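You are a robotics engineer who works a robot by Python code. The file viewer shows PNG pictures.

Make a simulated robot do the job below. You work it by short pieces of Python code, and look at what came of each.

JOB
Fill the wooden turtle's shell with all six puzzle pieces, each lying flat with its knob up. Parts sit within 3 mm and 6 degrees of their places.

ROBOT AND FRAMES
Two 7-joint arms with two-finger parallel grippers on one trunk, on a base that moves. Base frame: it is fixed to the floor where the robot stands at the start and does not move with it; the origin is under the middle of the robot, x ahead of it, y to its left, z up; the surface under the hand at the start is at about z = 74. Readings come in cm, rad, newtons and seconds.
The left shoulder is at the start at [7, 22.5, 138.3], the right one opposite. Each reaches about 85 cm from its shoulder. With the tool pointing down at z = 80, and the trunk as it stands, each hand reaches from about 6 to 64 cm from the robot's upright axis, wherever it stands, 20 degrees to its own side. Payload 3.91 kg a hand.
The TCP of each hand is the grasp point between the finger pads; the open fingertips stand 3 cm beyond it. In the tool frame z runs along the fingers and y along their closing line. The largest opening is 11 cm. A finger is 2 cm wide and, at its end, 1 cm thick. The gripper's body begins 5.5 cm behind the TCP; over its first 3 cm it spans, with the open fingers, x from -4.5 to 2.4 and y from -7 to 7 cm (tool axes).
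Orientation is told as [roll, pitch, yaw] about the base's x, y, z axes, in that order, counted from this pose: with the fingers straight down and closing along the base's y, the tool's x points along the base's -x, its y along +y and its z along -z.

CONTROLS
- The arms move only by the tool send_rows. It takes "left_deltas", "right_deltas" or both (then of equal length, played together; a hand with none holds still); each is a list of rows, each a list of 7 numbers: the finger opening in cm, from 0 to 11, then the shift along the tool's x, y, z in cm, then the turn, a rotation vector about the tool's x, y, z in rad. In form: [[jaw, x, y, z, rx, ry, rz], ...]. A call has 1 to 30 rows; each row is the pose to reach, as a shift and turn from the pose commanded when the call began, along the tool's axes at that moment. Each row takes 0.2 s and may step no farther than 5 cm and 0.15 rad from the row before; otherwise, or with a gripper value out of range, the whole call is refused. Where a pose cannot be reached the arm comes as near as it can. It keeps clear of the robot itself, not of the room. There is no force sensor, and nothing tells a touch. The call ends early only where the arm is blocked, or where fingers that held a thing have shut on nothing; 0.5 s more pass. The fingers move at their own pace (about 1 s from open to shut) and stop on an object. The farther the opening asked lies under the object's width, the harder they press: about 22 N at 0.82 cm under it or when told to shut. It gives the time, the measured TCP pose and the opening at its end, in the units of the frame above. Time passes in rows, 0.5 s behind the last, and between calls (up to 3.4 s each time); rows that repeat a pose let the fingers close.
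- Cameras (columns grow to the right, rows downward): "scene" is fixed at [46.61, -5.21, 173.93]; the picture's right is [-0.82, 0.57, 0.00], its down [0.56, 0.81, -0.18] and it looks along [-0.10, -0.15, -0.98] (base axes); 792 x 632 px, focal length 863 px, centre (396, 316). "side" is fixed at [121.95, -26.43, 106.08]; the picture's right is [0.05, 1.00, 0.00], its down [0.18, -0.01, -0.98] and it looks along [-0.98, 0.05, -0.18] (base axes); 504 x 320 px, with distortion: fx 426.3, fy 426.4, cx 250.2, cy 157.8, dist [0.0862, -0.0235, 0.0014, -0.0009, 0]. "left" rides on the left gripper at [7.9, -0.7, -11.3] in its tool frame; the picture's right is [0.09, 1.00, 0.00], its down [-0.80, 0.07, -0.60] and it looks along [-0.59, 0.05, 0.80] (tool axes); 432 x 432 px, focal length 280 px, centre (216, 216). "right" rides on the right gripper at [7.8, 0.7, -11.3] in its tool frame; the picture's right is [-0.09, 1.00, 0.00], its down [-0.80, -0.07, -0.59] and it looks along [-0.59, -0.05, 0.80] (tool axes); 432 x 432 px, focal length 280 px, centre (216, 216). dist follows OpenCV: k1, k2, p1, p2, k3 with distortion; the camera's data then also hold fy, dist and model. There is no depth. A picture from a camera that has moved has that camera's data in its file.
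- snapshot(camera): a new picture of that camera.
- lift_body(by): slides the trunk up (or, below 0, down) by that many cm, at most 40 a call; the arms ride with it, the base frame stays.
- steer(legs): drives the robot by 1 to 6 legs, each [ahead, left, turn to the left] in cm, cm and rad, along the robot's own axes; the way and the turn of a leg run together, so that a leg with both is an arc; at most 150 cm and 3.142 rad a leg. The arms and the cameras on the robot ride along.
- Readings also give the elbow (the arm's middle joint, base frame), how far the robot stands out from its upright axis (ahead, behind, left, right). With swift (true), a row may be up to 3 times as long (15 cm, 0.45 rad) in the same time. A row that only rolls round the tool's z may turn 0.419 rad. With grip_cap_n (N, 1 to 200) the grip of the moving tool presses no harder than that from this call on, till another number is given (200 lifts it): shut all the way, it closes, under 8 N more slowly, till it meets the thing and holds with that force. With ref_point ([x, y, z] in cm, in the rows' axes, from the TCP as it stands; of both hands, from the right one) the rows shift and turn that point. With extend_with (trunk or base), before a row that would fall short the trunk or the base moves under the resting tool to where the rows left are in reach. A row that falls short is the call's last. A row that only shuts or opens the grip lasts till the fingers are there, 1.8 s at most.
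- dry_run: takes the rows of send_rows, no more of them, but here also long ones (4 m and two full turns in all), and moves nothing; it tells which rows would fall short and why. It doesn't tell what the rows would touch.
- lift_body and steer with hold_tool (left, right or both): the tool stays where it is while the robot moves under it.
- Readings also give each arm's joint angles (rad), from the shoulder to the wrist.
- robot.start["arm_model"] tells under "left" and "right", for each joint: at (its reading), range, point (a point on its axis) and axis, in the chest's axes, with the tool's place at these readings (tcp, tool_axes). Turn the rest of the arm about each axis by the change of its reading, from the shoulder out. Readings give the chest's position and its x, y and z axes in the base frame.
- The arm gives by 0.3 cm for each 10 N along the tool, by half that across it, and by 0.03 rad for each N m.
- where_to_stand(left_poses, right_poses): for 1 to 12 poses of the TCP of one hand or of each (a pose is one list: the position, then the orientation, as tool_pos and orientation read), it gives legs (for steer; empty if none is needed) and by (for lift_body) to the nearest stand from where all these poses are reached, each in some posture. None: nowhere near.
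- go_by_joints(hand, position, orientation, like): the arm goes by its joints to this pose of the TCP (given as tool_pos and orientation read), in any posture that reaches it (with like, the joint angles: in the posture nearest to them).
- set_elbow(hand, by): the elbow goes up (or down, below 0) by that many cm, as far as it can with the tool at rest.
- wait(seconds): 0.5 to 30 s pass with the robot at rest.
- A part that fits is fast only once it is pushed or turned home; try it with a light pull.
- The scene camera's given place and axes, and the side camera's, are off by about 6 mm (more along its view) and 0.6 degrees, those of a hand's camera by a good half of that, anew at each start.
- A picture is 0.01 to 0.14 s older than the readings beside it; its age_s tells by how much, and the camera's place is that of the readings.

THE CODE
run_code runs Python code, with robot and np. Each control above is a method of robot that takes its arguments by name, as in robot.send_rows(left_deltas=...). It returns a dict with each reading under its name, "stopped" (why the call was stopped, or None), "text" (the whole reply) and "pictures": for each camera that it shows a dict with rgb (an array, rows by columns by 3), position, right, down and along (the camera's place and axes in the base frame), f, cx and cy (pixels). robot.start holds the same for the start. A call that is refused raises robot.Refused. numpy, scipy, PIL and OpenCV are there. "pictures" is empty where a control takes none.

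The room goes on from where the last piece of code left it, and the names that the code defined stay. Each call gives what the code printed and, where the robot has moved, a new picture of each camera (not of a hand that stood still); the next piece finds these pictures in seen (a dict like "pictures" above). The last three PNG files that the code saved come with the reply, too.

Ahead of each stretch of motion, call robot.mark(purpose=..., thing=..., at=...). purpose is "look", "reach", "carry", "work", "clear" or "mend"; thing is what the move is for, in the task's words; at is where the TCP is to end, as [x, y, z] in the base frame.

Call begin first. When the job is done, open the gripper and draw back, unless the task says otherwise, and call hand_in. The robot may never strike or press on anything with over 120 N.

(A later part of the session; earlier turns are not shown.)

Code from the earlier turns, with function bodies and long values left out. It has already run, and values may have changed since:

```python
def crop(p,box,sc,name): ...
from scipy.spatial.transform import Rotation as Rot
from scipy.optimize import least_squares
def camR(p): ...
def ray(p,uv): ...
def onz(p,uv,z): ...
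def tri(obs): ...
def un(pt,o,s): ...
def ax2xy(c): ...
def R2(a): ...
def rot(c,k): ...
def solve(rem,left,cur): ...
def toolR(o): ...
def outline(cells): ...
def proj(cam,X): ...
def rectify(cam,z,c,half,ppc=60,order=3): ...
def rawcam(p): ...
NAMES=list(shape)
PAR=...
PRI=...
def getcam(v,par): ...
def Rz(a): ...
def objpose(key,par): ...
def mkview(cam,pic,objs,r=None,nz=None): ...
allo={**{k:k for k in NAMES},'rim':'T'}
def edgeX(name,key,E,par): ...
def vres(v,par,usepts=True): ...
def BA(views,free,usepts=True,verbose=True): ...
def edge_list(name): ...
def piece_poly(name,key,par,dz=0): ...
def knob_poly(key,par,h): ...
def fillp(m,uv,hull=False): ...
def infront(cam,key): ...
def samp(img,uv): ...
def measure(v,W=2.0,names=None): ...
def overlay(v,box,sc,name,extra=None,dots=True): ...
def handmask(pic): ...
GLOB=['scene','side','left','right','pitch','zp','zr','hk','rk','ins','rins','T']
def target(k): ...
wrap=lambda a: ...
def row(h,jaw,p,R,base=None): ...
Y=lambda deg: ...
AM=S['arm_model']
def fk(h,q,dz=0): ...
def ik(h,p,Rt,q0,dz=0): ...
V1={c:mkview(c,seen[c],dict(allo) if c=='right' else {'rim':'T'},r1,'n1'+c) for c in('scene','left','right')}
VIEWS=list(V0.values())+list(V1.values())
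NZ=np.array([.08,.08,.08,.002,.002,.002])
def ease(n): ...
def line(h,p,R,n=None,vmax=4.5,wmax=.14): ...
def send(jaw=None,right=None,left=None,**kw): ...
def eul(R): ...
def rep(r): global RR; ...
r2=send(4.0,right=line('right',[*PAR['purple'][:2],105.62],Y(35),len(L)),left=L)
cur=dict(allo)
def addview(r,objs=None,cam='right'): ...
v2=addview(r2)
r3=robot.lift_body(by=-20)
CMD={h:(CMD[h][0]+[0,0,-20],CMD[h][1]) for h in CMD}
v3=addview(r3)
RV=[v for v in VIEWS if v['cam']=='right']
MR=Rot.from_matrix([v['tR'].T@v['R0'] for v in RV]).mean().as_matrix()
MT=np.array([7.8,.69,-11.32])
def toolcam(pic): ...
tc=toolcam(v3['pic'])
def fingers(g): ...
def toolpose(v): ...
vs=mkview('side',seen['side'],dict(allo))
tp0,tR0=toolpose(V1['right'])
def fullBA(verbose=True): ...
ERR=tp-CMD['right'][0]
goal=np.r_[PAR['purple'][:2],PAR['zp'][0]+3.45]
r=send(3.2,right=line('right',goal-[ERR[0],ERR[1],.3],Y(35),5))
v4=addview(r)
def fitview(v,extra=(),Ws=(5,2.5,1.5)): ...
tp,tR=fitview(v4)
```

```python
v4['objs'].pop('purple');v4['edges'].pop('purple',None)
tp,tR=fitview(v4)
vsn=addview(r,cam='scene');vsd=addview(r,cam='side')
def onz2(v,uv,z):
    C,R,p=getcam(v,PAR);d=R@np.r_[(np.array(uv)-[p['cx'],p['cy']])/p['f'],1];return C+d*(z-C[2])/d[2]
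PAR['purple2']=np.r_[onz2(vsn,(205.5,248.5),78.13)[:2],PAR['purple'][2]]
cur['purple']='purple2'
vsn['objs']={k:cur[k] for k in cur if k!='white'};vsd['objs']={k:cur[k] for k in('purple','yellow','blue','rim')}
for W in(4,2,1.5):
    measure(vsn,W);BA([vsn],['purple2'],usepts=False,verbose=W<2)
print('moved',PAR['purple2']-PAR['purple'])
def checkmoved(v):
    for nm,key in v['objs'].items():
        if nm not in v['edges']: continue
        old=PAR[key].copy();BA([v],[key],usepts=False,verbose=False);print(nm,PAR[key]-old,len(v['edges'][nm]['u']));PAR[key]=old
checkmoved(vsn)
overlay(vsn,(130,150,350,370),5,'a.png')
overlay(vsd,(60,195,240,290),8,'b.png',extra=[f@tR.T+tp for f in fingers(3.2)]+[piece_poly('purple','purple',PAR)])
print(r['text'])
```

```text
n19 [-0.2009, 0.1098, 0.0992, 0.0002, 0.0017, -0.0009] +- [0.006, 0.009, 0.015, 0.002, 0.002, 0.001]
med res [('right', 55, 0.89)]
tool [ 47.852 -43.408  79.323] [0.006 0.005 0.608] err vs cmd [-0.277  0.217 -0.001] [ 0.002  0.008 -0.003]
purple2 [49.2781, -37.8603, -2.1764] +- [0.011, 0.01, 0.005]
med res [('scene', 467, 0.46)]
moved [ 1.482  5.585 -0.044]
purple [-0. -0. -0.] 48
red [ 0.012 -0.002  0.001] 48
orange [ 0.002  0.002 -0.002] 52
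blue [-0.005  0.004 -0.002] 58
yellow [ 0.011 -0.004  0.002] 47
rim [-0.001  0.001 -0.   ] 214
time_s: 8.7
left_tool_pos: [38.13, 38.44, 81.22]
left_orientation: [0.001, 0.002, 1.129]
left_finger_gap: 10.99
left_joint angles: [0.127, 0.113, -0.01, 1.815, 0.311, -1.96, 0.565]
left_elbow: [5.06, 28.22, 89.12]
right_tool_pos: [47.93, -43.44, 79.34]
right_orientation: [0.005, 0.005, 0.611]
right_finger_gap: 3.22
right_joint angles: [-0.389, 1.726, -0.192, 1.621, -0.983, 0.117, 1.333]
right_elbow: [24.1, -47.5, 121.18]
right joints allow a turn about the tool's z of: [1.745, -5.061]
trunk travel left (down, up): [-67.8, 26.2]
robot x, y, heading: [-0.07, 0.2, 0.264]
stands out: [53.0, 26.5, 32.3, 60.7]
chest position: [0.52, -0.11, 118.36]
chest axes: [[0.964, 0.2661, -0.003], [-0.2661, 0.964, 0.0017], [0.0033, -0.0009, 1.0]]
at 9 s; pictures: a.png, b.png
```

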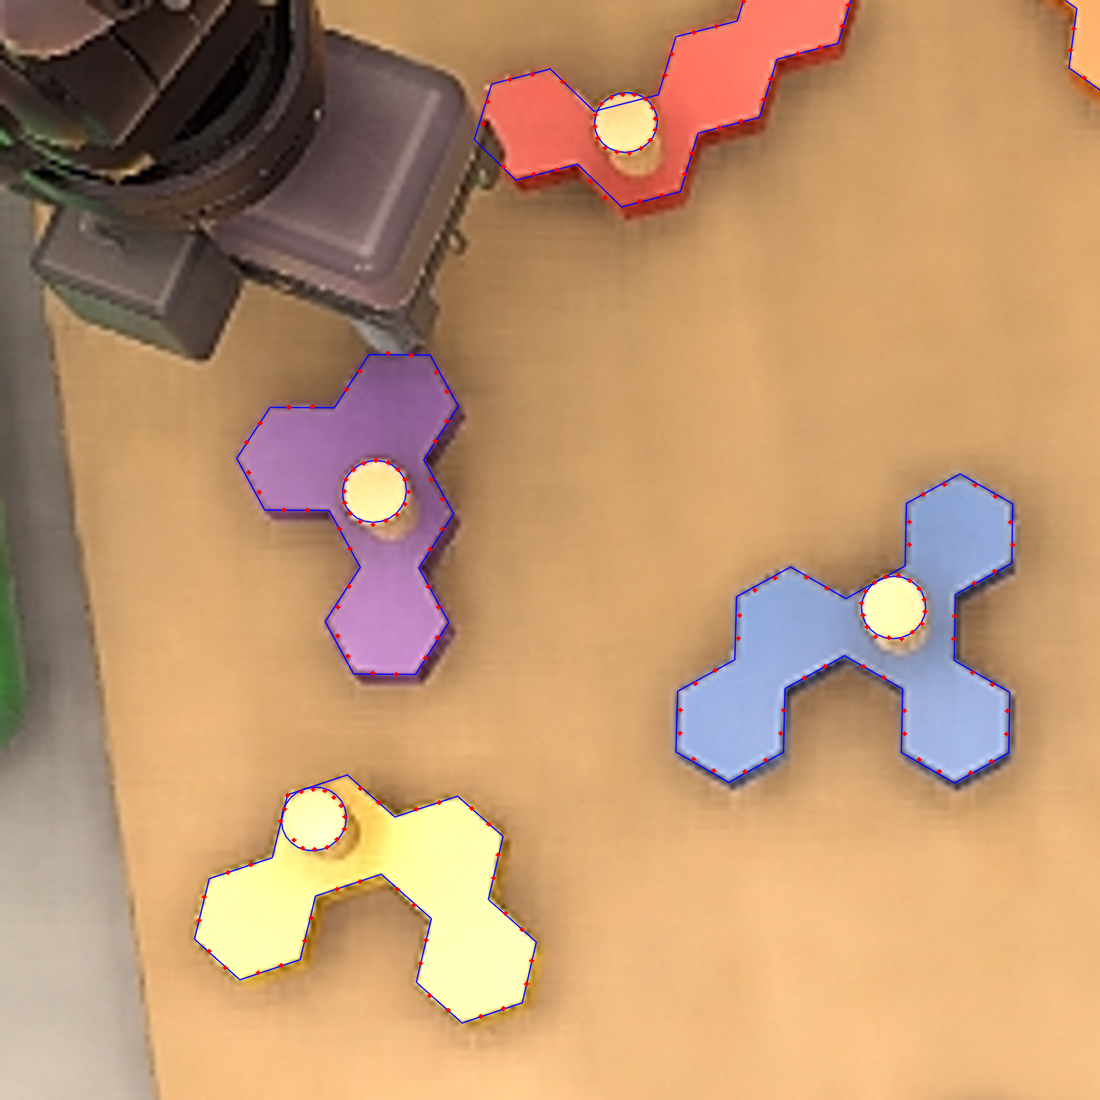

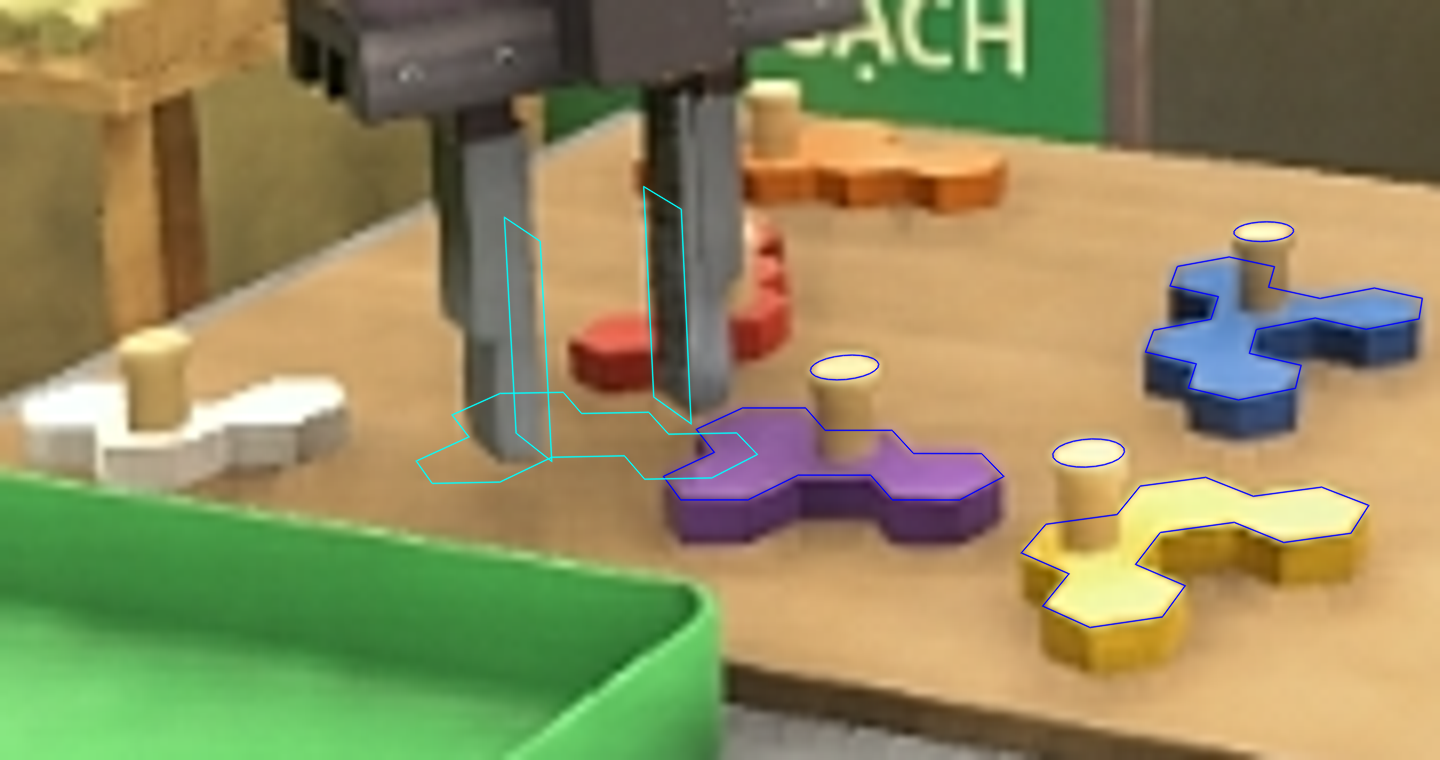

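```python
ERR=np.array([-.28,.2,0.])
def arc(goal,Rg,zc,up=2.0,down=2.0,vmax=4.2,wmax=.135,vend=.5,acc=.9,h='right'):
    # rise straight by `up`, sweep over at about height zc, sink straight by `down`; returns rows' poses
    p0,R0=CMD[h];goal=np.array(goal,float)
    a=p0+[0,0,up];b=goal+[0,0,down];D=np.linalg.norm((b-a)[:2]);u=np.r_[(b-a)[:2]/max(D,1e-6),0];m=min(D/2,5)
    A=np.r_[a[:2],zc];B=np.r_[b[:2],zc];t=np.linspace(0,1,60)[:,None]
    q=lambda x,y,z:(1-t)**2*x+2*t*(1-t)*y+t**2*z
    Pth=np.r_[p0+t*(a-p0),q(a,A,A+u*m),A+u*m+t*(B-A-2*u*m),q(B-u*m,B,b),b+t*(goal-b)]
    fr=np.clip((Pth-a)@u/max(D,1e-6),0,1)
    w=Rot.from_matrix(Rg@R0.T).as_rotvec()
    ds=np.maximum(np.linalg.norm(np.diff(Pth,axis=0),axis=1),np.diff(fr)*np.linalg.norm(w)*vmax/wmax)+1e-9
    s=np.r_[0,np.cumsum(ds)];sm=(s[1:]+s[:-1])/2
    vel=np.minimum(vmax,np.minimum(np.sqrt(.6**2+2*acc*sm),np.sqrt(vend**2+2*acc*.6*(s[-1]-sm))))
    T=np.r_[0,np.cumsum(ds/vel)];n=int(np.ceil(T[-1]));tt=np.arange(1,n+1)/n*T[-1]
    return [(np.array([np.interp(x,T,Pth[:,i]) for i in range(3)]),Rot.from_rotvec(w*np.interp(x,T,fr)).as_matrix()@R0) for x in tt]
TILT=Rot.from_rotvec([0,-.006,0]).as_matrix()
YC=lambda deg:TILT@Y(deg)
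goal=np.r_[PAR['purple2'][:2],PAR['zp'][0]+3.45]
path=arc(goal-ERR,YC(35),83.5,up=2.5,down=2.4)
print(np.array([p for p,R in path]))
robot.mark(purpose='mend',thing='purple puzzle piece',at=goal.tolist())
r=send(3.2,right=path)
v5=addview(r)
tp,tR=fitview(v5);print('knob in tool',tR.T@(objpose('purple2',PAR)[0]-tp))
overlay(v5,(0,0,432,260),3,'a.png')
```

```text
[[ 48.13  -43.625  80.207]
 [ 48.13  -43.625  81.793]
 [ 48.477 -42.272  83.347]
 [ 49.056 -40.016  83.461]
 [ 49.492 -38.319  82.787]
 [ 49.558 -38.06   81.353]
 [ 49.558 -38.06   80.277]
 [ 49.558 -38.06   79.624]]
t 10.8 stopped None pos [49.3, -37.93, 79.73] [-0.001, -0.005, 0.61] gap 3.22 err [-0.258  0.13   0.106  0.002  0.001 -0.001] 
   q [-0.712, 1.845, 0.099, 1.709, -0.913, 0.12, 1.527] chest [0.53, -0.07, 118.32]
n22 [-0.1586, 0.1562, -0.0243, -0.002, 0.0004, -0.0026] +- [0.011, 0.009, 0.018, 0.002, 0.002, 0.001]
med res [('right', 52, 0.84)]
tool [ 49.39  -37.869  79.732] [-0.003 -0.007  0.607] err vs cmd [-0.168  0.191  0.108] [ 0.001 -0.001 -0.004]
knob in tool [0.111 0.081 3.557]
at 11 s; pictures: scene, right, side, a.png
```

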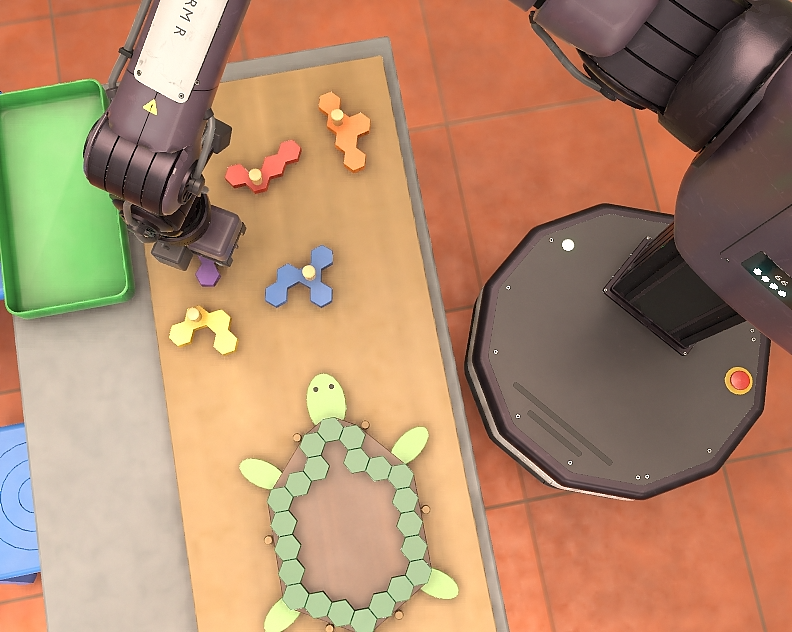

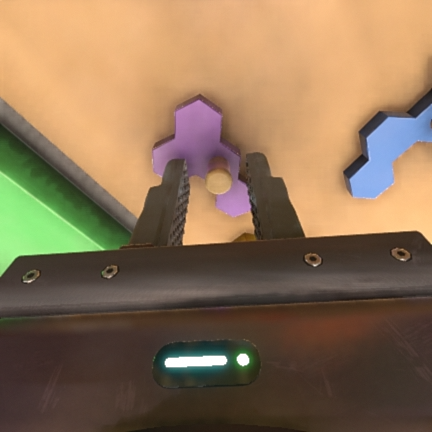

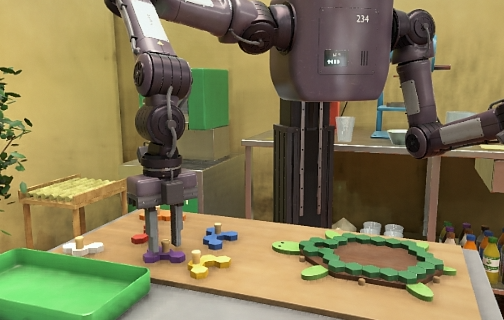

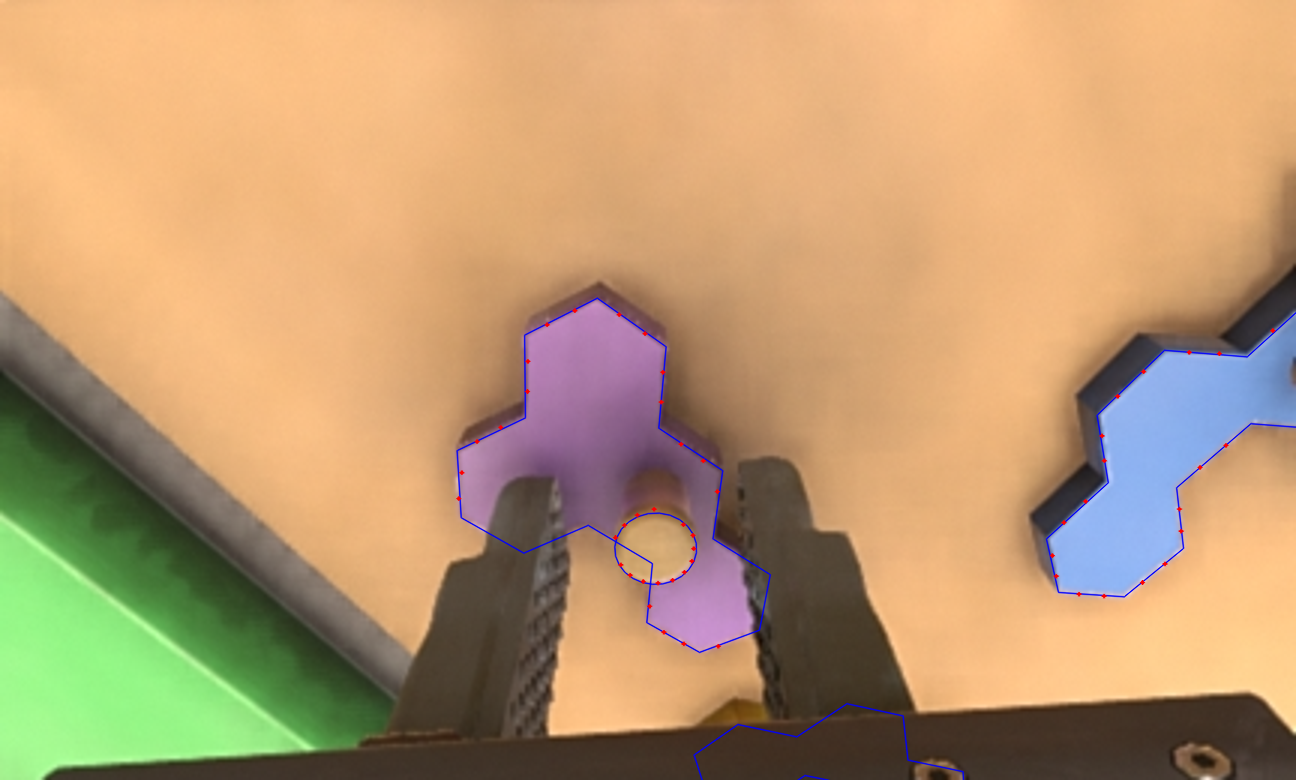

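```python
robot.mark(purpose='reach',thing='purple puzzle piece',at=goal.tolist())
r=send(0,right=[CMD['right']])
def heldview(r,k,inhand,sig=(.15,.15,.05,.01,.01,.05),Ws=(5,2.5,1.5),free=()):
    v=addview(r);key='h%s%d'%(k,len(VIEWS));v['objs'][k]=key
    def setp():
        tp,tR=toolpose(v);t=tp+tR@inhand[0];R=tR@inhand[1]
        yaw=np.arctan2(R[1,0],R[0,0]);w=Rot.from_matrix(R@Rz(-yaw)).as_rotvec()
        return np.r_[t,w[:2],yaw]
    PAR[key]=setp()
    others=[n for n in v['objs'] if n!=k]
    for W in Ws:
        measure(v,W,others);BA([v],[v['nz']],usepts=False,verbose=False);PAR[key]=setp()
    PRI[key]=(PAR[key].copy(),np.array(sig))
    for W in Ws:
        measure(v,W,[k]);BA([v],[key],usepts=False,verbose=W==Ws[-1])
    tp,tR=toolpose(v);t,R=objpose(key,PAR)
    ih=(tR.T@(t-tp),tR.T@R)
    print('tool',tp,eul(tR),'err vs cmd',tp-v['cmd'][0],Rot.from_matrix(tR@v['cmd'][1].T).as_rotvec(),'nz',PAR[v['nz']])
    print('in hand',ih[0],'change',ih[0]-inhand[0],Rot.from_matrix(ih[1]@inhand[1].T).as_rotvec(),{n:len(e['u']) for n,e in v['edges'].items()})
    return v,key,ih
t,R=objpose('purple2',PAR);IH=(tR.T@(t-tp),tR.T@R)
v6,key,IH=heldview(r,'purple',IH)
overlay(v6,(120,70,320,250),6,'a.png')
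def toolfor(k,ih,dz):
    x=target(k);Rt=Rz(x[2])@ih[1].T
    return np.r_[x[:2],PAR['zq'][0]+dz]-Rt@ih[0],Rt
PAR['zq']=PAR['zr']+.2
g,Rg=toolfor('purple',IH,1.6);print(g,eul(Rg))
path=arc(g-ERR,TILT@Rg,85,up=3,down=1.2)
print(len(path),robot.dry_run(right_deltas=[row('right',0,p,R) for p,R in path])['text'])
```

```text
t 11.5 stopped None pos [49.44, -38.02, 79.68] [0.0, -0.005, 0.61] gap 1.34 err [-0.118  0.04   0.056  0.003  0.002 -0.001] 
   q [-0.719, 1.848, 0.103, 1.707, -0.911, 0.124, 1.529] chest [0.52, -0.06, 118.32]
hpurple14 [49.3933, -37.9431, 76.1475, 0.0071, -0.0074, -2.169] +- [0.018, 0.01, 0.037, 0.008, 0.007, 0.004]
med res [('right', 36, 0.63)]
tool [ 49.498 -37.862  79.76 ] [-0.002 -0.006  0.61 ] err vs cmd [-0.06   0.198  0.136] [ 0.002 -0.    -0.001] nz [-0.064  0.055  0.049  0.     0.     0.   ]
in hand [0.154 0.001 3.611] change [ 0.044 -0.08   0.054] [-0.001 -0.011 -0.004] {'blue': 18, 'purple': 18}
[49.028 -1.288 82.309] [-0.004  0.004  0.795]
15 right hand would fall short: row 12, 13, 14, 15 (row 12: joint 1, 2 at its end (1 is at the shoulder); short by 2.1 cm and 0.017 rad; another posture of the arm reaches the last pose; with extend_with the robot looks for a place from which the rows are in reach)
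at 12 s; pictures: scene, right, side, a.png
```

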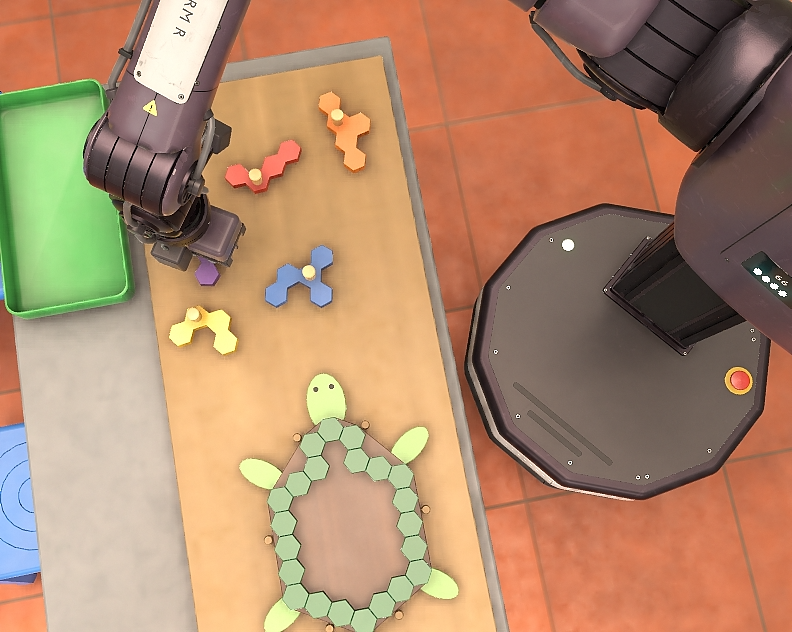

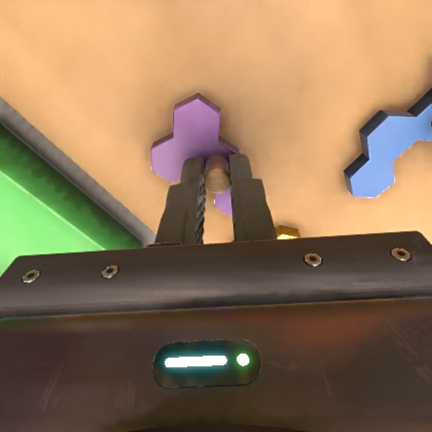

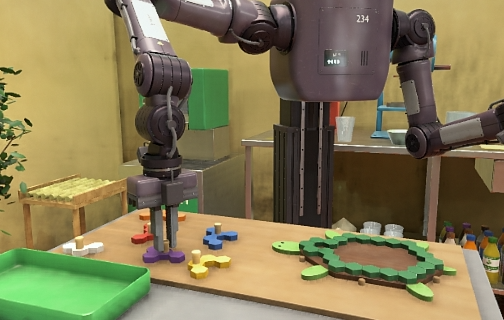

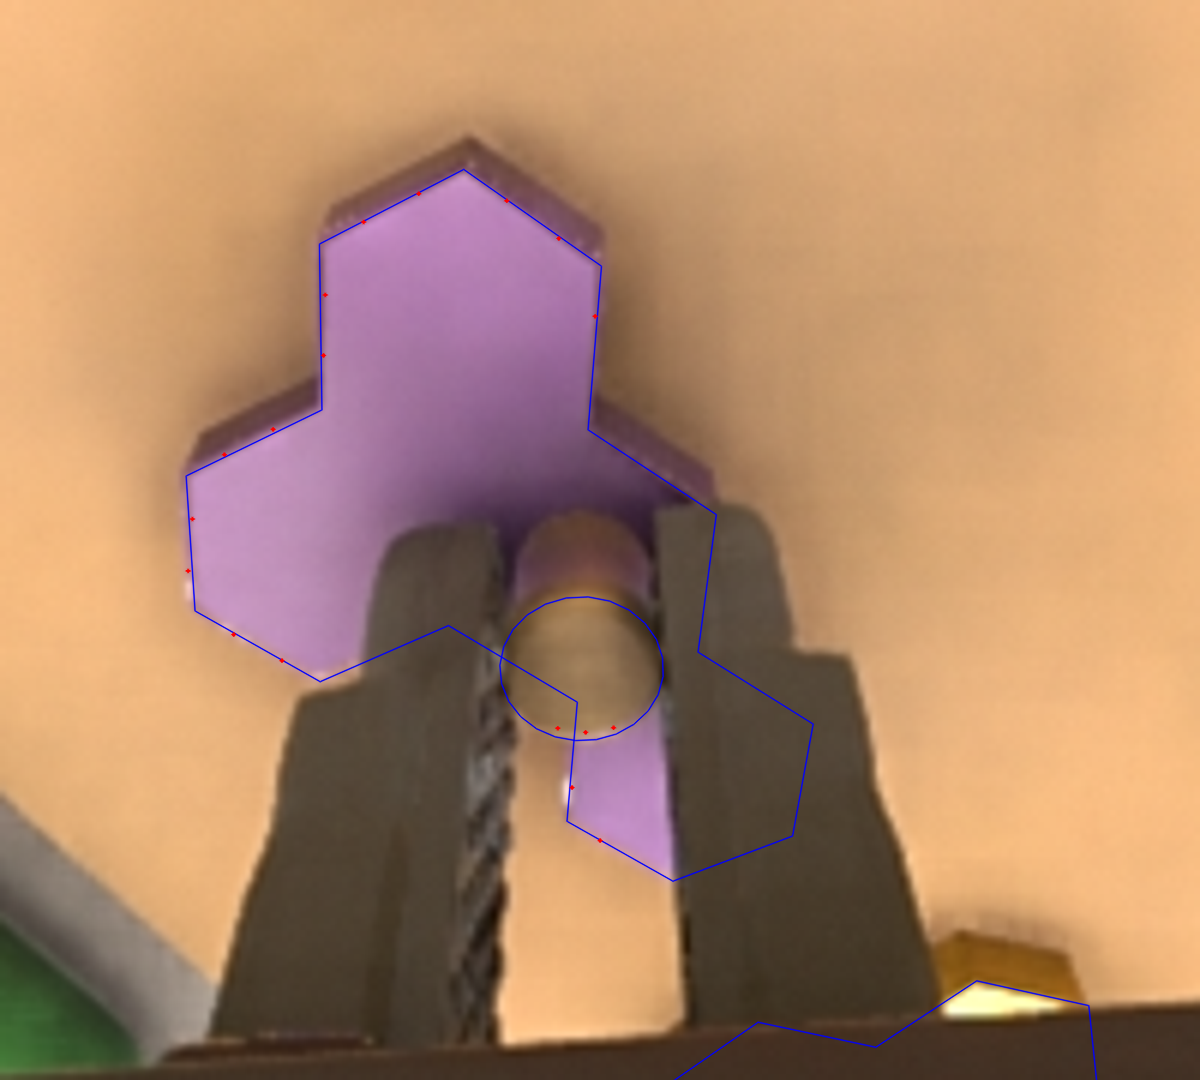

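```python
CH=np.array(r['chest position']);CA=np.array(r['chest axes']).T
qn=np.array(r['right_joint angles']);print(fk('right',qn)[0],r['right_tool_pos'],fk('right',qn)[2][3],r['right_elbow'])
def jac(q):
    p,R,_=fk('right',q);J=np.zeros((6,7))
    for i in range(7):
        d=q.copy();d[i]+=1e-5;p2,R2_,_=fk('right',d);J[:,i]=np.r_[p2-p,30*Rot.from_matrix(R2_@R.T).as_rotvec()]/1e-5
    return J
def track(q,p1,R1,n=30):
    p0,R0,_=fk('right',q);w=Rot.from_matrix(R1@R0.T).as_rotvec()
    for s in np.arange(1,n+1)/n:
        pt=p0+s*(p1-p0);Rt=Rot.from_rotvec(w*s).as_matrix()@R0
        for _ in range(2):
            p,R,_=fk('right',q);q=q+np.linalg.pinv(jac(q))@np.r_[pt-p,30*Rot.from_matrix(Rt@R.T).as_rotvec()]
    return q
q=np.array(r3['right_joint angles'])
q4=np.array([-0.389, 1.726, -0.192, 1.621, -0.983, 0.117, 1.333])
print('minnorm',track(q,*fk('right',q4)[:2]),'actual',q4)
print('minnorm',track(q4,*fk('right',qn)[:2]),'actual',qn)
def selfm(q,sgn,N=60,st=.08,ev=5):
    pt,Rt,_=fk('right',q);prev=None
    for i in range(N):
        nv=np.linalg.svd(jac(q))[2][-1]
        nv*= (np.sign(nv[0])*sgn) if prev is None else np.sign(nv@prev)
        prev=nv;q=q+st*nv
        for _ in range(2):
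            p,R,_=fk('right',q);q=q+np.linalg.pinv(jac(q))@np.r_[pt-p,30*Rot.from_matrix(Rt@R.T).as_rotvec()]
        if i%ev==0: print(q,fk('right',q)[2][3])
selfm(qn,1,40,ev=3)
```

```text
[ 49.208 -37.723  80.033] [49.44, -38.02, 79.68] [ 27.215 -45.547 123.419] [27.17, -45.54, 123.09]
minnorm [-0.399  1.736 -0.192  1.623 -0.971  0.124  1.34 ] actual [-0.389  1.726 -0.192  1.621 -0.983  0.117  1.333]
minnorm [-0.732  1.825  0.137  1.703 -0.937  0.11   1.514] actual [-0.719  1.848  0.103  1.707 -0.911  0.124  1.529]
[-0.706  1.884  0.057  1.713 -0.87   0.145  1.553] [ 27.664 -45.12  124.219]
[-0.697  2.    -0.06   1.732 -0.731  0.205  1.634] [ 29.175 -43.474 126.617]
[-0.716  2.121 -0.155  1.749 -0.58   0.256  1.723] [ 30.803 -41.378 128.731]
[-0.75   2.239 -0.238  1.763 -0.422  0.294  1.817] [ 32.462 -38.938 130.401]
[-0.795  2.355 -0.315  1.772 -0.261  0.32   1.914] [ 34.104 -36.242 131.562]
[-0.848  2.467 -0.39   1.777 -0.097  0.334  2.012] [ 35.69  -33.373 132.18 ]
[-0.909  2.575 -0.465  1.777  0.067  0.335  2.111] [ 37.187 -30.404 132.243]
[-0.976  2.678 -0.542  1.773  0.23   0.324  2.209] [ 38.556 -27.412 131.75 ]
[-1.049  2.775 -0.623  1.764  0.392  0.3    2.306] [ 39.761 -24.468 130.714]
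[-1.13   2.867 -0.708  1.752  0.55   0.264  2.4  ] [ 40.761 -21.646 129.165]
[-1.218  2.953 -0.8    1.735  0.702  0.216  2.491] [ 41.52  -19.018 127.146]
[-1.313  3.03  -0.899  1.716  0.848  0.155  2.576] [ 42.004 -16.657 124.719]
[-1.415  3.098 -1.005  1.694  0.987  0.082  2.656] [ 42.194 -14.63  121.962]
[-1.522  3.156 -1.119  1.67   1.118 -0.001  2.728] [ 42.082 -12.995 118.968]
at 12 s; pictures: none, as the robot has not moved
```

```python
LO,HI=np.array(AM['right']['range']).T
YP={'red':15,'orange':20,'white':0,'blue':35,'yellow':50}
ORDER=['red','orange','white','blue','yellow']
pab=np.array([49.2,-1.5,88.])
def simall(q,order=ORDER,verbose=True):
    mm=9
    for k in order:
        dth=np.degrees(wrap(target(k)[2]-PAR[cur[k]][2]))
        for p,yw in(([*PAR[cur[k]][:2],79.6],YP[k]-dth),([*target(k)[:2],80.5],YP[k])):
            p=np.array(p);a,R,_=fk('right',q)
            for pp,RR_,n in((np.r_[a[:2],85],R,3),(np.r_[p[:2],85],Y(yw),16),(p,Y(yw),3)):
                q=track(q,pp,RR_,n);mm=min(mm,np.minimum(q-LO,HI-q).min())
            if verbose: print('  ',k,round(yw),q,fk('right',q)[2][3],round(np.minimum(q-LO,HI-q).min(),2))
    return mm
QC=[]
for like in([1.1,.3,-1.1,1.5,-1.3,-.7,1.3],[1.45,.5,-1.6,1.5,-1.3,-.2,1.8],[1.9,.5,-2.1,1.5,-1.1,.3,1.8]):
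    q,e=ik('right',pab,Y(45.5),np.array(like));QC.append(q);print('start',q,e,fk('right',q)[2][3])
    print(simall(q))
```

```text
start [ 1.604  0.639 -1.742  1.736 -1.416  0.002  2.142] 0.00026231358173703666 [ 41.47  -28.658 118.881]
   red 20 [ 1.524  1.83  -1.963  1.875 -1.147 -0.115  1.514] [ 14.899 -49.65  117.913] 0.32
   red 15 [ 1.479  0.341 -1.821  1.198 -1.277  0.02   2.449] [ 42.685 -19.916 115.21 ] 0.19
   orange 33 [ 1.529  2.252 -2.035  2.134 -1.128 -0.233  1.09 ] [  2.388 -47.872 118.23 ] 0.31
   orange 20 [ 1.504  0.776 -1.858  1.683 -1.242 -0.084  2.391] [ 39.853 -32.585 116.294] 0.22
   white 49 [ 1.589  1.641 -2.026  1.32  -1.146  0.105  0.69 ] [ 20.486 -48.712 117.514] 0.32
   white 0 [ 1.503  0.678 -1.85   1.447 -1.244 -0.013  2.614] [ 40.989 -29.846 116.167] 0.22
   blue -6 [ 1.512  1.554 -1.971  2.065 -1.16  -0.212  2.407] [ 22.963 -47.939 117.481] 0.31
   blue 35 [ 1.523  0.552 -1.884  1.402 -1.23   0.016  2.088] [ 42.064 -26.24  116.496] 0.24
   yellow 178 [ 1.837  1.195 -2.355  1.551 -1.036  0.108 -0.925] [ 31.904 -42.789 120.274] 0.21
   yellow 50 [ 1.534  0.466 -1.9    1.458 -1.222  0.006  1.966] [ 42.535 -23.692 116.712] 0.24
0.10591037478612675
start [ 1.604  0.639 -1.742  1.736 -1.416  0.002  2.142] 9.007955661922158e-05 [ 41.47  -28.658 118.881]
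   red 20 [ 1.524  1.83  -1.963  1.875 -1.147 -0.115  1.514] [ 14.899 -49.65  117.913] 0.32
   red 15 [ 1.479  0.341 -1.821  1.198 -1.277  0.02   2.449] [ 42.685 -19.916 115.21 ] 0.19
   orange 33 [ 1.529  2.252 -2.035  2.134 -1.128 -0.233  1.09 ] [  2.388 -47.872 118.23 ] 0.31
   orange 20 [ 1.504  0.776 -1.858  1.683 -1.242 -0.084  2.391] [ 39.854 -32.585 116.294] 0.22
   white 49 [ 1.589  1.641 -2.026  1.32  -1.146  0.105  0.69 ] [ 20.486 -48.712 117.514] 0.32
   white 0 [ 1.503  0.678 -1.85   1.447 -1.244 -0.013  2.614] [ 40.989 -29.846 116.167] 0.22
   blue -6 [ 1.512  1.554 -1.971  2.065 -1.16  -0.212  2.407] [ 22.963 -47.939 117.481] 0.31
   blue 35 [ 1.523  0.552 -1.884  1.402 -1.23   0.016  2.088] [ 42.064 -26.24  116.496] 0.24
   yellow 178 [ 1.837  1.195 -2.355  1.551 -1.036  0.108 -0.925] [ 31.904 -42.789 120.274] 0.21
   yellow 50 [ 1.534  0.466 -1.9    1.458 -1.222  0.006  1.966] [ 42.535 -23.692 116.712] 0.24
0.10591211876883055
start [ 1.862  0.567 -2.087  1.784 -1.172  0.166  2.233] 8.889133110580999e-05 [ 41.181 -27.019 124.97 ]
   red 20 [ 2.083  1.949 -2.331  1.841 -1.349 -0.248  1.431] [ 12.822 -49.135 112.432] 0.12
   red 15 [ 1.67   0.269 -2.169  1.274 -1.043  0.252  2.622] [ 42.754 -18.019 120.159] 0.38
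   orange 33 [ 2.076  2.489 -2.138  2.078 -1.563 -0.459  0.969] [ -0.743 -43.701 106.413] -0.1
   orange 20 [ 1.846  0.623 -2.361  1.741 -0.919  0.121  2.559] [ 40.872 -28.883 123.86 ] 0.2
   white 49 [ 2.604  1.818 -2.727  1.246 -1.374 -0.156  0.533] [ 18.85  -48.372 111.825] -0.16
   white 0 [ 1.813  0.536 -2.365  1.524 -0.909  0.237  2.824] [ 41.676 -26.341 123.341] 0.18
   blue -6 [ 2.359  1.519 -2.846  2.07  -1.119 -0.192  2.422] [ 23.498 -47.754 118.559] -0.28
   blue 35 [ 1.847  0.373 -2.443  1.497 -0.815  0.308  2.359] [ 42.12  -21.66  124.653] 0.12
   yellow 178 [ 2.165  0.591 -3.332  1.654 -0.162  0.402 -0.366] [ 38.1   -30.329 130.594] -0.77
   yellow 50 [ 1.852  0.283 -2.418  1.547 -0.808  0.286  2.227] [ 42.098 -18.934 125.021] 0.15
-0.8352101554903792
at 12 s; pictures: none, as the robot has not moved
```

```python
for z0,pe in((89,[49.2,-1.5,89]),(89,[49.2,-20,89]),(89,[49.2,-28,89]),(92,[49.2,-1.5,89])):
    a,R,_=fk('right',qn);q0=track(qn,np.r_[a[:2],z0],R,8)
    q1,e=ik('right',np.array(pe),Y(45.5),np.array([1.65,.9,-1.95,1.7,-1.2,0,2.0]))
    print(z0,pe,q0,q1)
    for s in np.linspace(0,1,7):
        p,R,_=fk('right',q0+s*(q1-q0));print('   ',p,eul(R))
```

```text
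89 [49.2, -1.5, 89] [-0.175  1.831 -0.149  1.798 -1.187  0.176  1.499] [ 1.72   0.625 -1.862  1.763 -1.347  0.081  2.176]
    [ 49.208 -37.723  89.   ] [-0.003 -0.005  0.608]
    [ 47.391 -33.968  84.963] [ 0.167 -0.051  0.433]
    [ 46.994 -25.779  82.141] [ 0.335 -0.052  0.38 ]
    [ 47.035 -16.007  81.835] [ 0.434 -0.04   0.44 ]
    [46.814 -7.577 83.482] [ 0.42  -0.031  0.57 ]
    [47.005 -2.508 85.889] [ 0.273 -0.018  0.708]
    [49.2 -1.5 89. ] [ 0.    -0.     0.794]
89 [49.2, -20, 89] [-0.175  1.831 -0.149  1.798 -1.187  0.176  1.499] [ 1.791  1.191 -1.935  1.939 -1.393  0.019  1.781]
    [ 49.208 -37.723  89.   ] [-0.003 -0.005  0.608]
    [ 47.33  -36.688  87.158] [ 0.072 -0.031  0.514]
    [ 46.449 -32.974  85.35 ] [ 0.154 -0.046  0.489]
    [ 46.409 -28.006  84.527] [ 0.208 -0.055  0.529]
    [ 46.869 -23.376  84.961] [ 0.207 -0.055  0.614]
    [ 47.742 -20.428  86.482] [ 0.137 -0.039  0.715]
    [ 49.2 -20.   89. ] [-0.     0.     0.794]
89 [49.2, -28, 89] [-0.175  1.831 -0.149  1.798 -1.187  0.176  1.499] [ 1.9    1.39  -2.038  1.896 -1.416  0.011  1.539]
    [ 49.208 -37.723  89.   ] [-0.003 -0.005  0.608]
    [ 47.536 -38.227  88.062] [ 0.036 -0.023  0.54 ]
    [ 46.586 -36.489  86.729] [ 0.088 -0.037  0.524]
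    [ 46.468 -33.484  85.847] [ 0.128 -0.046  0.558]
    [ 46.991 -30.398  85.883] [ 0.132 -0.048  0.63 ]
    [ 47.948 -28.316  86.943] [ 0.089 -0.035  0.718]
    [ 49.2 -28.   89. ] [-0.    -0.     0.794]
92 [49.2, -1.5, 89] [-0.076  1.869 -0.181  1.817 -1.241  0.225  1.502] [ 1.72   0.625 -1.862  1.763 -1.347  0.081  2.176]
    [ 49.208 -37.723  92.   ] [-0.003 -0.005  0.608]
    [ 47.612 -34.049  87.406] [ 0.171 -0.054  0.439]
    [ 47.326 -26.072  84.104] [ 0.335 -0.055  0.39 ]
    [ 47.373 -16.491  83.289] [ 0.429 -0.042  0.449]
    [47.112 -8.099 84.414] [ 0.412 -0.03   0.574]
    [47.202 -2.859 86.35 ] [ 0.267 -0.017  0.708]
    [49.2 -1.5 89. ] [ 0.    -0.     0.794]
at 12 s; pictures: none, as the robot has not moved
```

```python
gp,Rg=toolfor('purple',IH,0)
robot.mark(purpose='carry',thing='purple puzzle piece',at=gp.tolist())
p0,R0=CMD['right']
r=send(0,right=[(p0+[0,0,dz],R0) for dz in(.7,2.4,5,7.8,9.7,10.6)])
if r['right_finger_gap']>1 and not r['stopped']:
    pe=np.array([49.2,-19,90.])
    q1,e=ik('right',pe,Y(45.5),np.array([1.65,.9,-1.95,1.7,-1.2,0,2.0]));print(q1)
    try:
        r=robot.go_by_joints(hand='right',position=pe.tolist(),orientation=[0,0,float(np.radians(45.5))],like=q1.tolist())
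        CMD['right']=(pe,Y(45.5));rep(r);print(r['text'])
        ERR=np.zeros(3);TILT=np.eye(3)
        v7,key,IH7=heldview(r,'purple',IH)
        overlay(v7,(0,0,432,260),3,'a.png')
    except robot.Refused as ex: print('refused',ex)
```

```text
t 13.1 stopped None pos [49.23, -37.92, 90.51] [0.0, -0.003, 0.61] gap 1.34 err [-0.328  0.14   0.286  0.002  0.004 -0.001] 
   q [-0.086, 1.85, -0.197, 1.819, -1.222, 0.201, 1.499] chest [0.51, -0.07, 118.32]
[ 1.808  1.166 -1.922  1.947 -1.413  0.038  1.814]
t 18.3 stopped None pos [49.18, -18.94, 89.99] [0.0, 0.001, 0.79] gap 1.34 err [-0.02   0.06  -0.01  -0.001  0.001 -0.004] 
   q [1.881, 1.157, -2.0, 1.967, -1.391, 0.056, 1.84] chest [0.44, 0.05, 118.19]
time_s: 18.3
left_tool_pos: [38.14, 38.47, 81.17]
left_orientation: [0.001, 0.002, 1.129]
left_finger_gap: 10.99
left_joint angles: [0.127, 0.115, -0.012, 1.819, 0.311, -1.962, 0.567]
left_elbow: [5.35, 28.11, 88.97]
right_tool_pos: [49.18, -18.94, 89.99]
right_orientation: [0.0, 0.001, 0.79]
right_finger_gap: 1.34
right_joint angles: [1.881, 1.157, -2.0, 1.967, -1.391, 0.056, 1.84]
right_elbow: [32.84, -41.98, 121.44]
trunk travel left (down, up): [-67.8, 26.2]
robot x, y, heading: [-0.07, 0.2, 0.264]
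stands out: [53.0, 26.5, 32.4, 56.8]
chest position: [0.44, 0.05, 118.19]
chest axes: [[0.9639, 0.2661, -0.0034], [-0.2661, 0.964, 0.001], [0.0036, 0.0, 1.0]]
hpurple15 [49.0734, -19.0287, 86.2747, 0.0034, 0.0049, -1.9858] +- [0.017, 0.01, 0.037, 0.008, 0.007, 0.004]
med res [('right', 141, 0.56)]
tool [ 49.168 -18.916  89.948] [0.001 0.002 0.789] err vs cmd [-0.032  0.084 -0.052] [-0.001  0.002 -0.005] nz [-0.09   0.09  -0.006  0.     0.001 -0.   ]
in hand [ 0.139 -0.016  3.674] change [-0.016 -0.017  0.063] [-0.001  0.003 -0.005] {'yellow': 49, 'rim': 74, 'purple': 18}
at 18 s; pictures: scene, right, side, a.png
```

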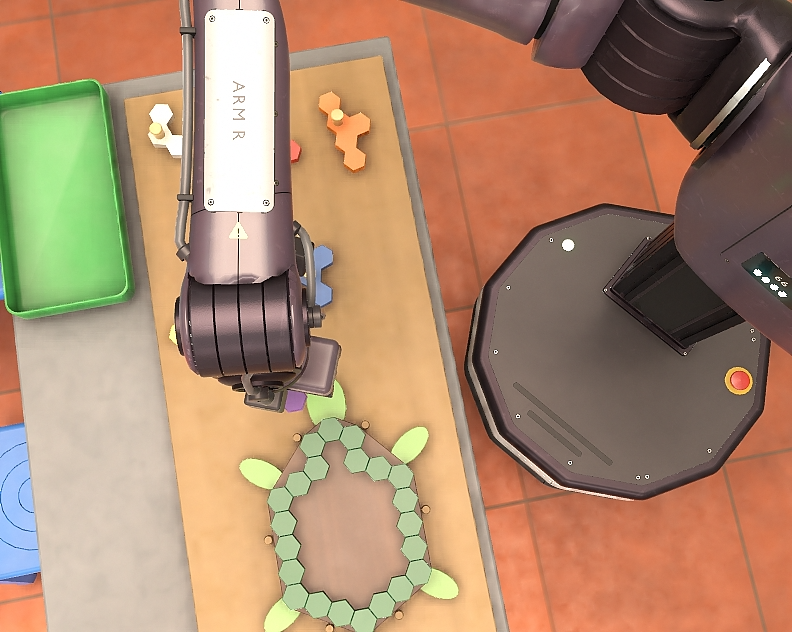

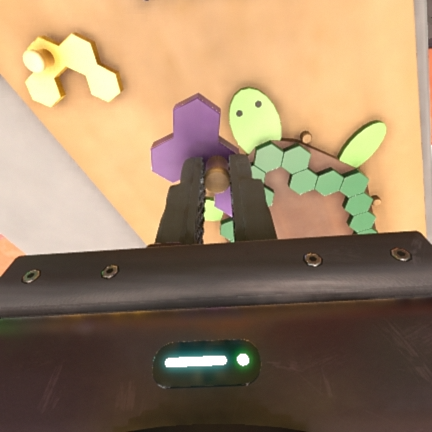

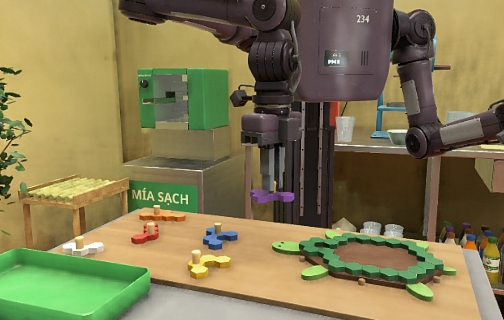

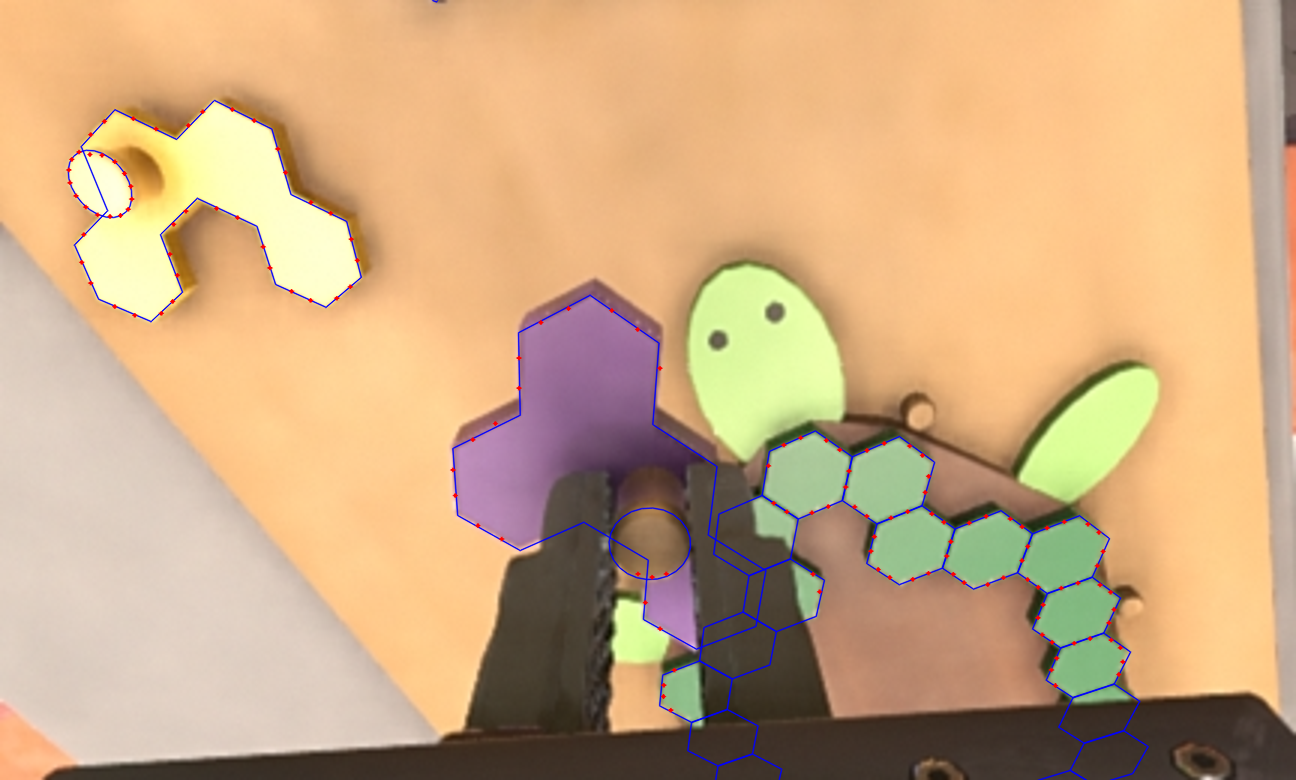

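```python
import itertools
def fingermask(pic,g):
    tc=toolcam(pic);m=np.zeros((432,432),np.uint8)
    fillp(m,np.array([(0,270),(15,254),(420,229),(432,236),(432,432),(0,432)],float))
    for s in(-1,1):
        for xs,ys,zs in(((-.95,1.05),(g/2+.05,g/2+1.2),(.3,2.95)),((-1,1.2),(g/2+.05,g/2+1.6),(-6,.5))):
            fillp(m,proj(tc,np.array([(x,s*y,z) for x,y,z in itertools.product(xs,ys,zs)])),True)
    return m
for v in VIEWS:
    if v['cam']=='right': v['mask']=fingermask(v['pic'],v['gap'])
def addview(r,objs=None,cam='right'):
    pic=robot.snapshot(camera=cam)['pictures'][cam]
    v=mkview(cam,pic,dict(objs or cur),r,'n%d'%(len(VIEWS)+10))
    if 'nz' in v: PRI[v['nz']]=(np.zeros(6),NZ);v['mask']=fingermask(pic,v['gap']);v['cmd']=CMD['right']
    VIEWS.append(v);return v
IH=(np.array([.155,-.005,3.6]),IH7[1])
g,Rg=toolfor('purple',IH,1.4);Rg=Y(np.degrees(eul(Rg)[2]));print(g,eul(Rg))
p0,R0=CMD['right']
t=np.linspace(0,1,200)[:,None];B=np.r_[g[:2],87.];Pth=(1-t)**2*p0+2*t*(1-t)*B+t**2*g
s=np.r_[0,np.cumsum(np.linalg.norm(np.diff(Pth,axis=0),axis=1))];n=11;u=(1-np.cos(np.pi*np.arange(1,n+1)/n))/2
w=Rot.from_matrix(Rg@R0.T).as_rotvec()
path=[(np.array([np.interp(x*s[-1],s,Pth[:,i]) for i in range(3)]),Rot.from_rotvec(w*x).as_matrix()@R0) for x in u]
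dr=robot.dry_run(right_deltas=[row('right',0,p,R) for p,R in path])['text'];print(dr)
if dr.startswith('every'):
    r=send(0,right=path)
    v8,key,IH8=heldview(r,'purple',IH,sig=(.1,.1,.03,.005,.005,.03))
    vs8=addview(r,cam='side');vs8['objs']['purple']=key
    PAR['purple_in']=target('purple')
    print('piece-target',PAR[key][:2]-target('purple')[:2],PAR[key][2]-PAR['zq'][0],wrap(PAR[key][5]-target('purple')[2]))
    overlay(v8,(40,0,400,260),3.6,'a.png',extra=[piece_poly('purple','purple_in',PAR)])
    overlay(vs8,(290,205,450,295),8,'b.png')
    im=v8['pic']['rgb'].copy();im[v8['mask']>0,0]=200;crop(im,(100,100,330,260),4,'c.png')
```

```text
[49.015 -1.287 82.098] [0.   0.   0.79]
every row is in reach
t 21.6 stopped None pos [48.9, -1.35, 82.04] [-0.002, 0.001, 0.79] gap 1.34 err [-0.115 -0.063 -0.058 -0.002 -0.001  0.   ] 
   q [1.66, 0.567, -2.012, 1.716, -1.171, 0.016, 2.185] chest [0.61, 0.1, 118.11]
hpurple16 [48.8408, -1.4154, 78.2291, 0.0048, -0.0017, -1.9984] +- [0.013, 0.009, 0.025, 0.004, 0.004, 0.003]
med res [('right', 139, 0.69)]
tool [48.916 -1.293 81.856] [-0.001 -0.001  0.789] err vs cmd [-0.098 -0.006 -0.242] [-0.    -0.002 -0.001] nz [-0.056  0.212 -0.082  0.003 -0.001  0.   ]
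in hand [ 0.143 -0.028  3.626] change [-0.012 -0.023  0.026] [ 0.001 -0.002  0.013] {'rim': 116, 'purple': 23}
piece-target [-0.078  0.001] 1.130962183886723 -0.014021722950991133
at 22 s; pictures: scene, right, side, a.png, b.png, c.png
```

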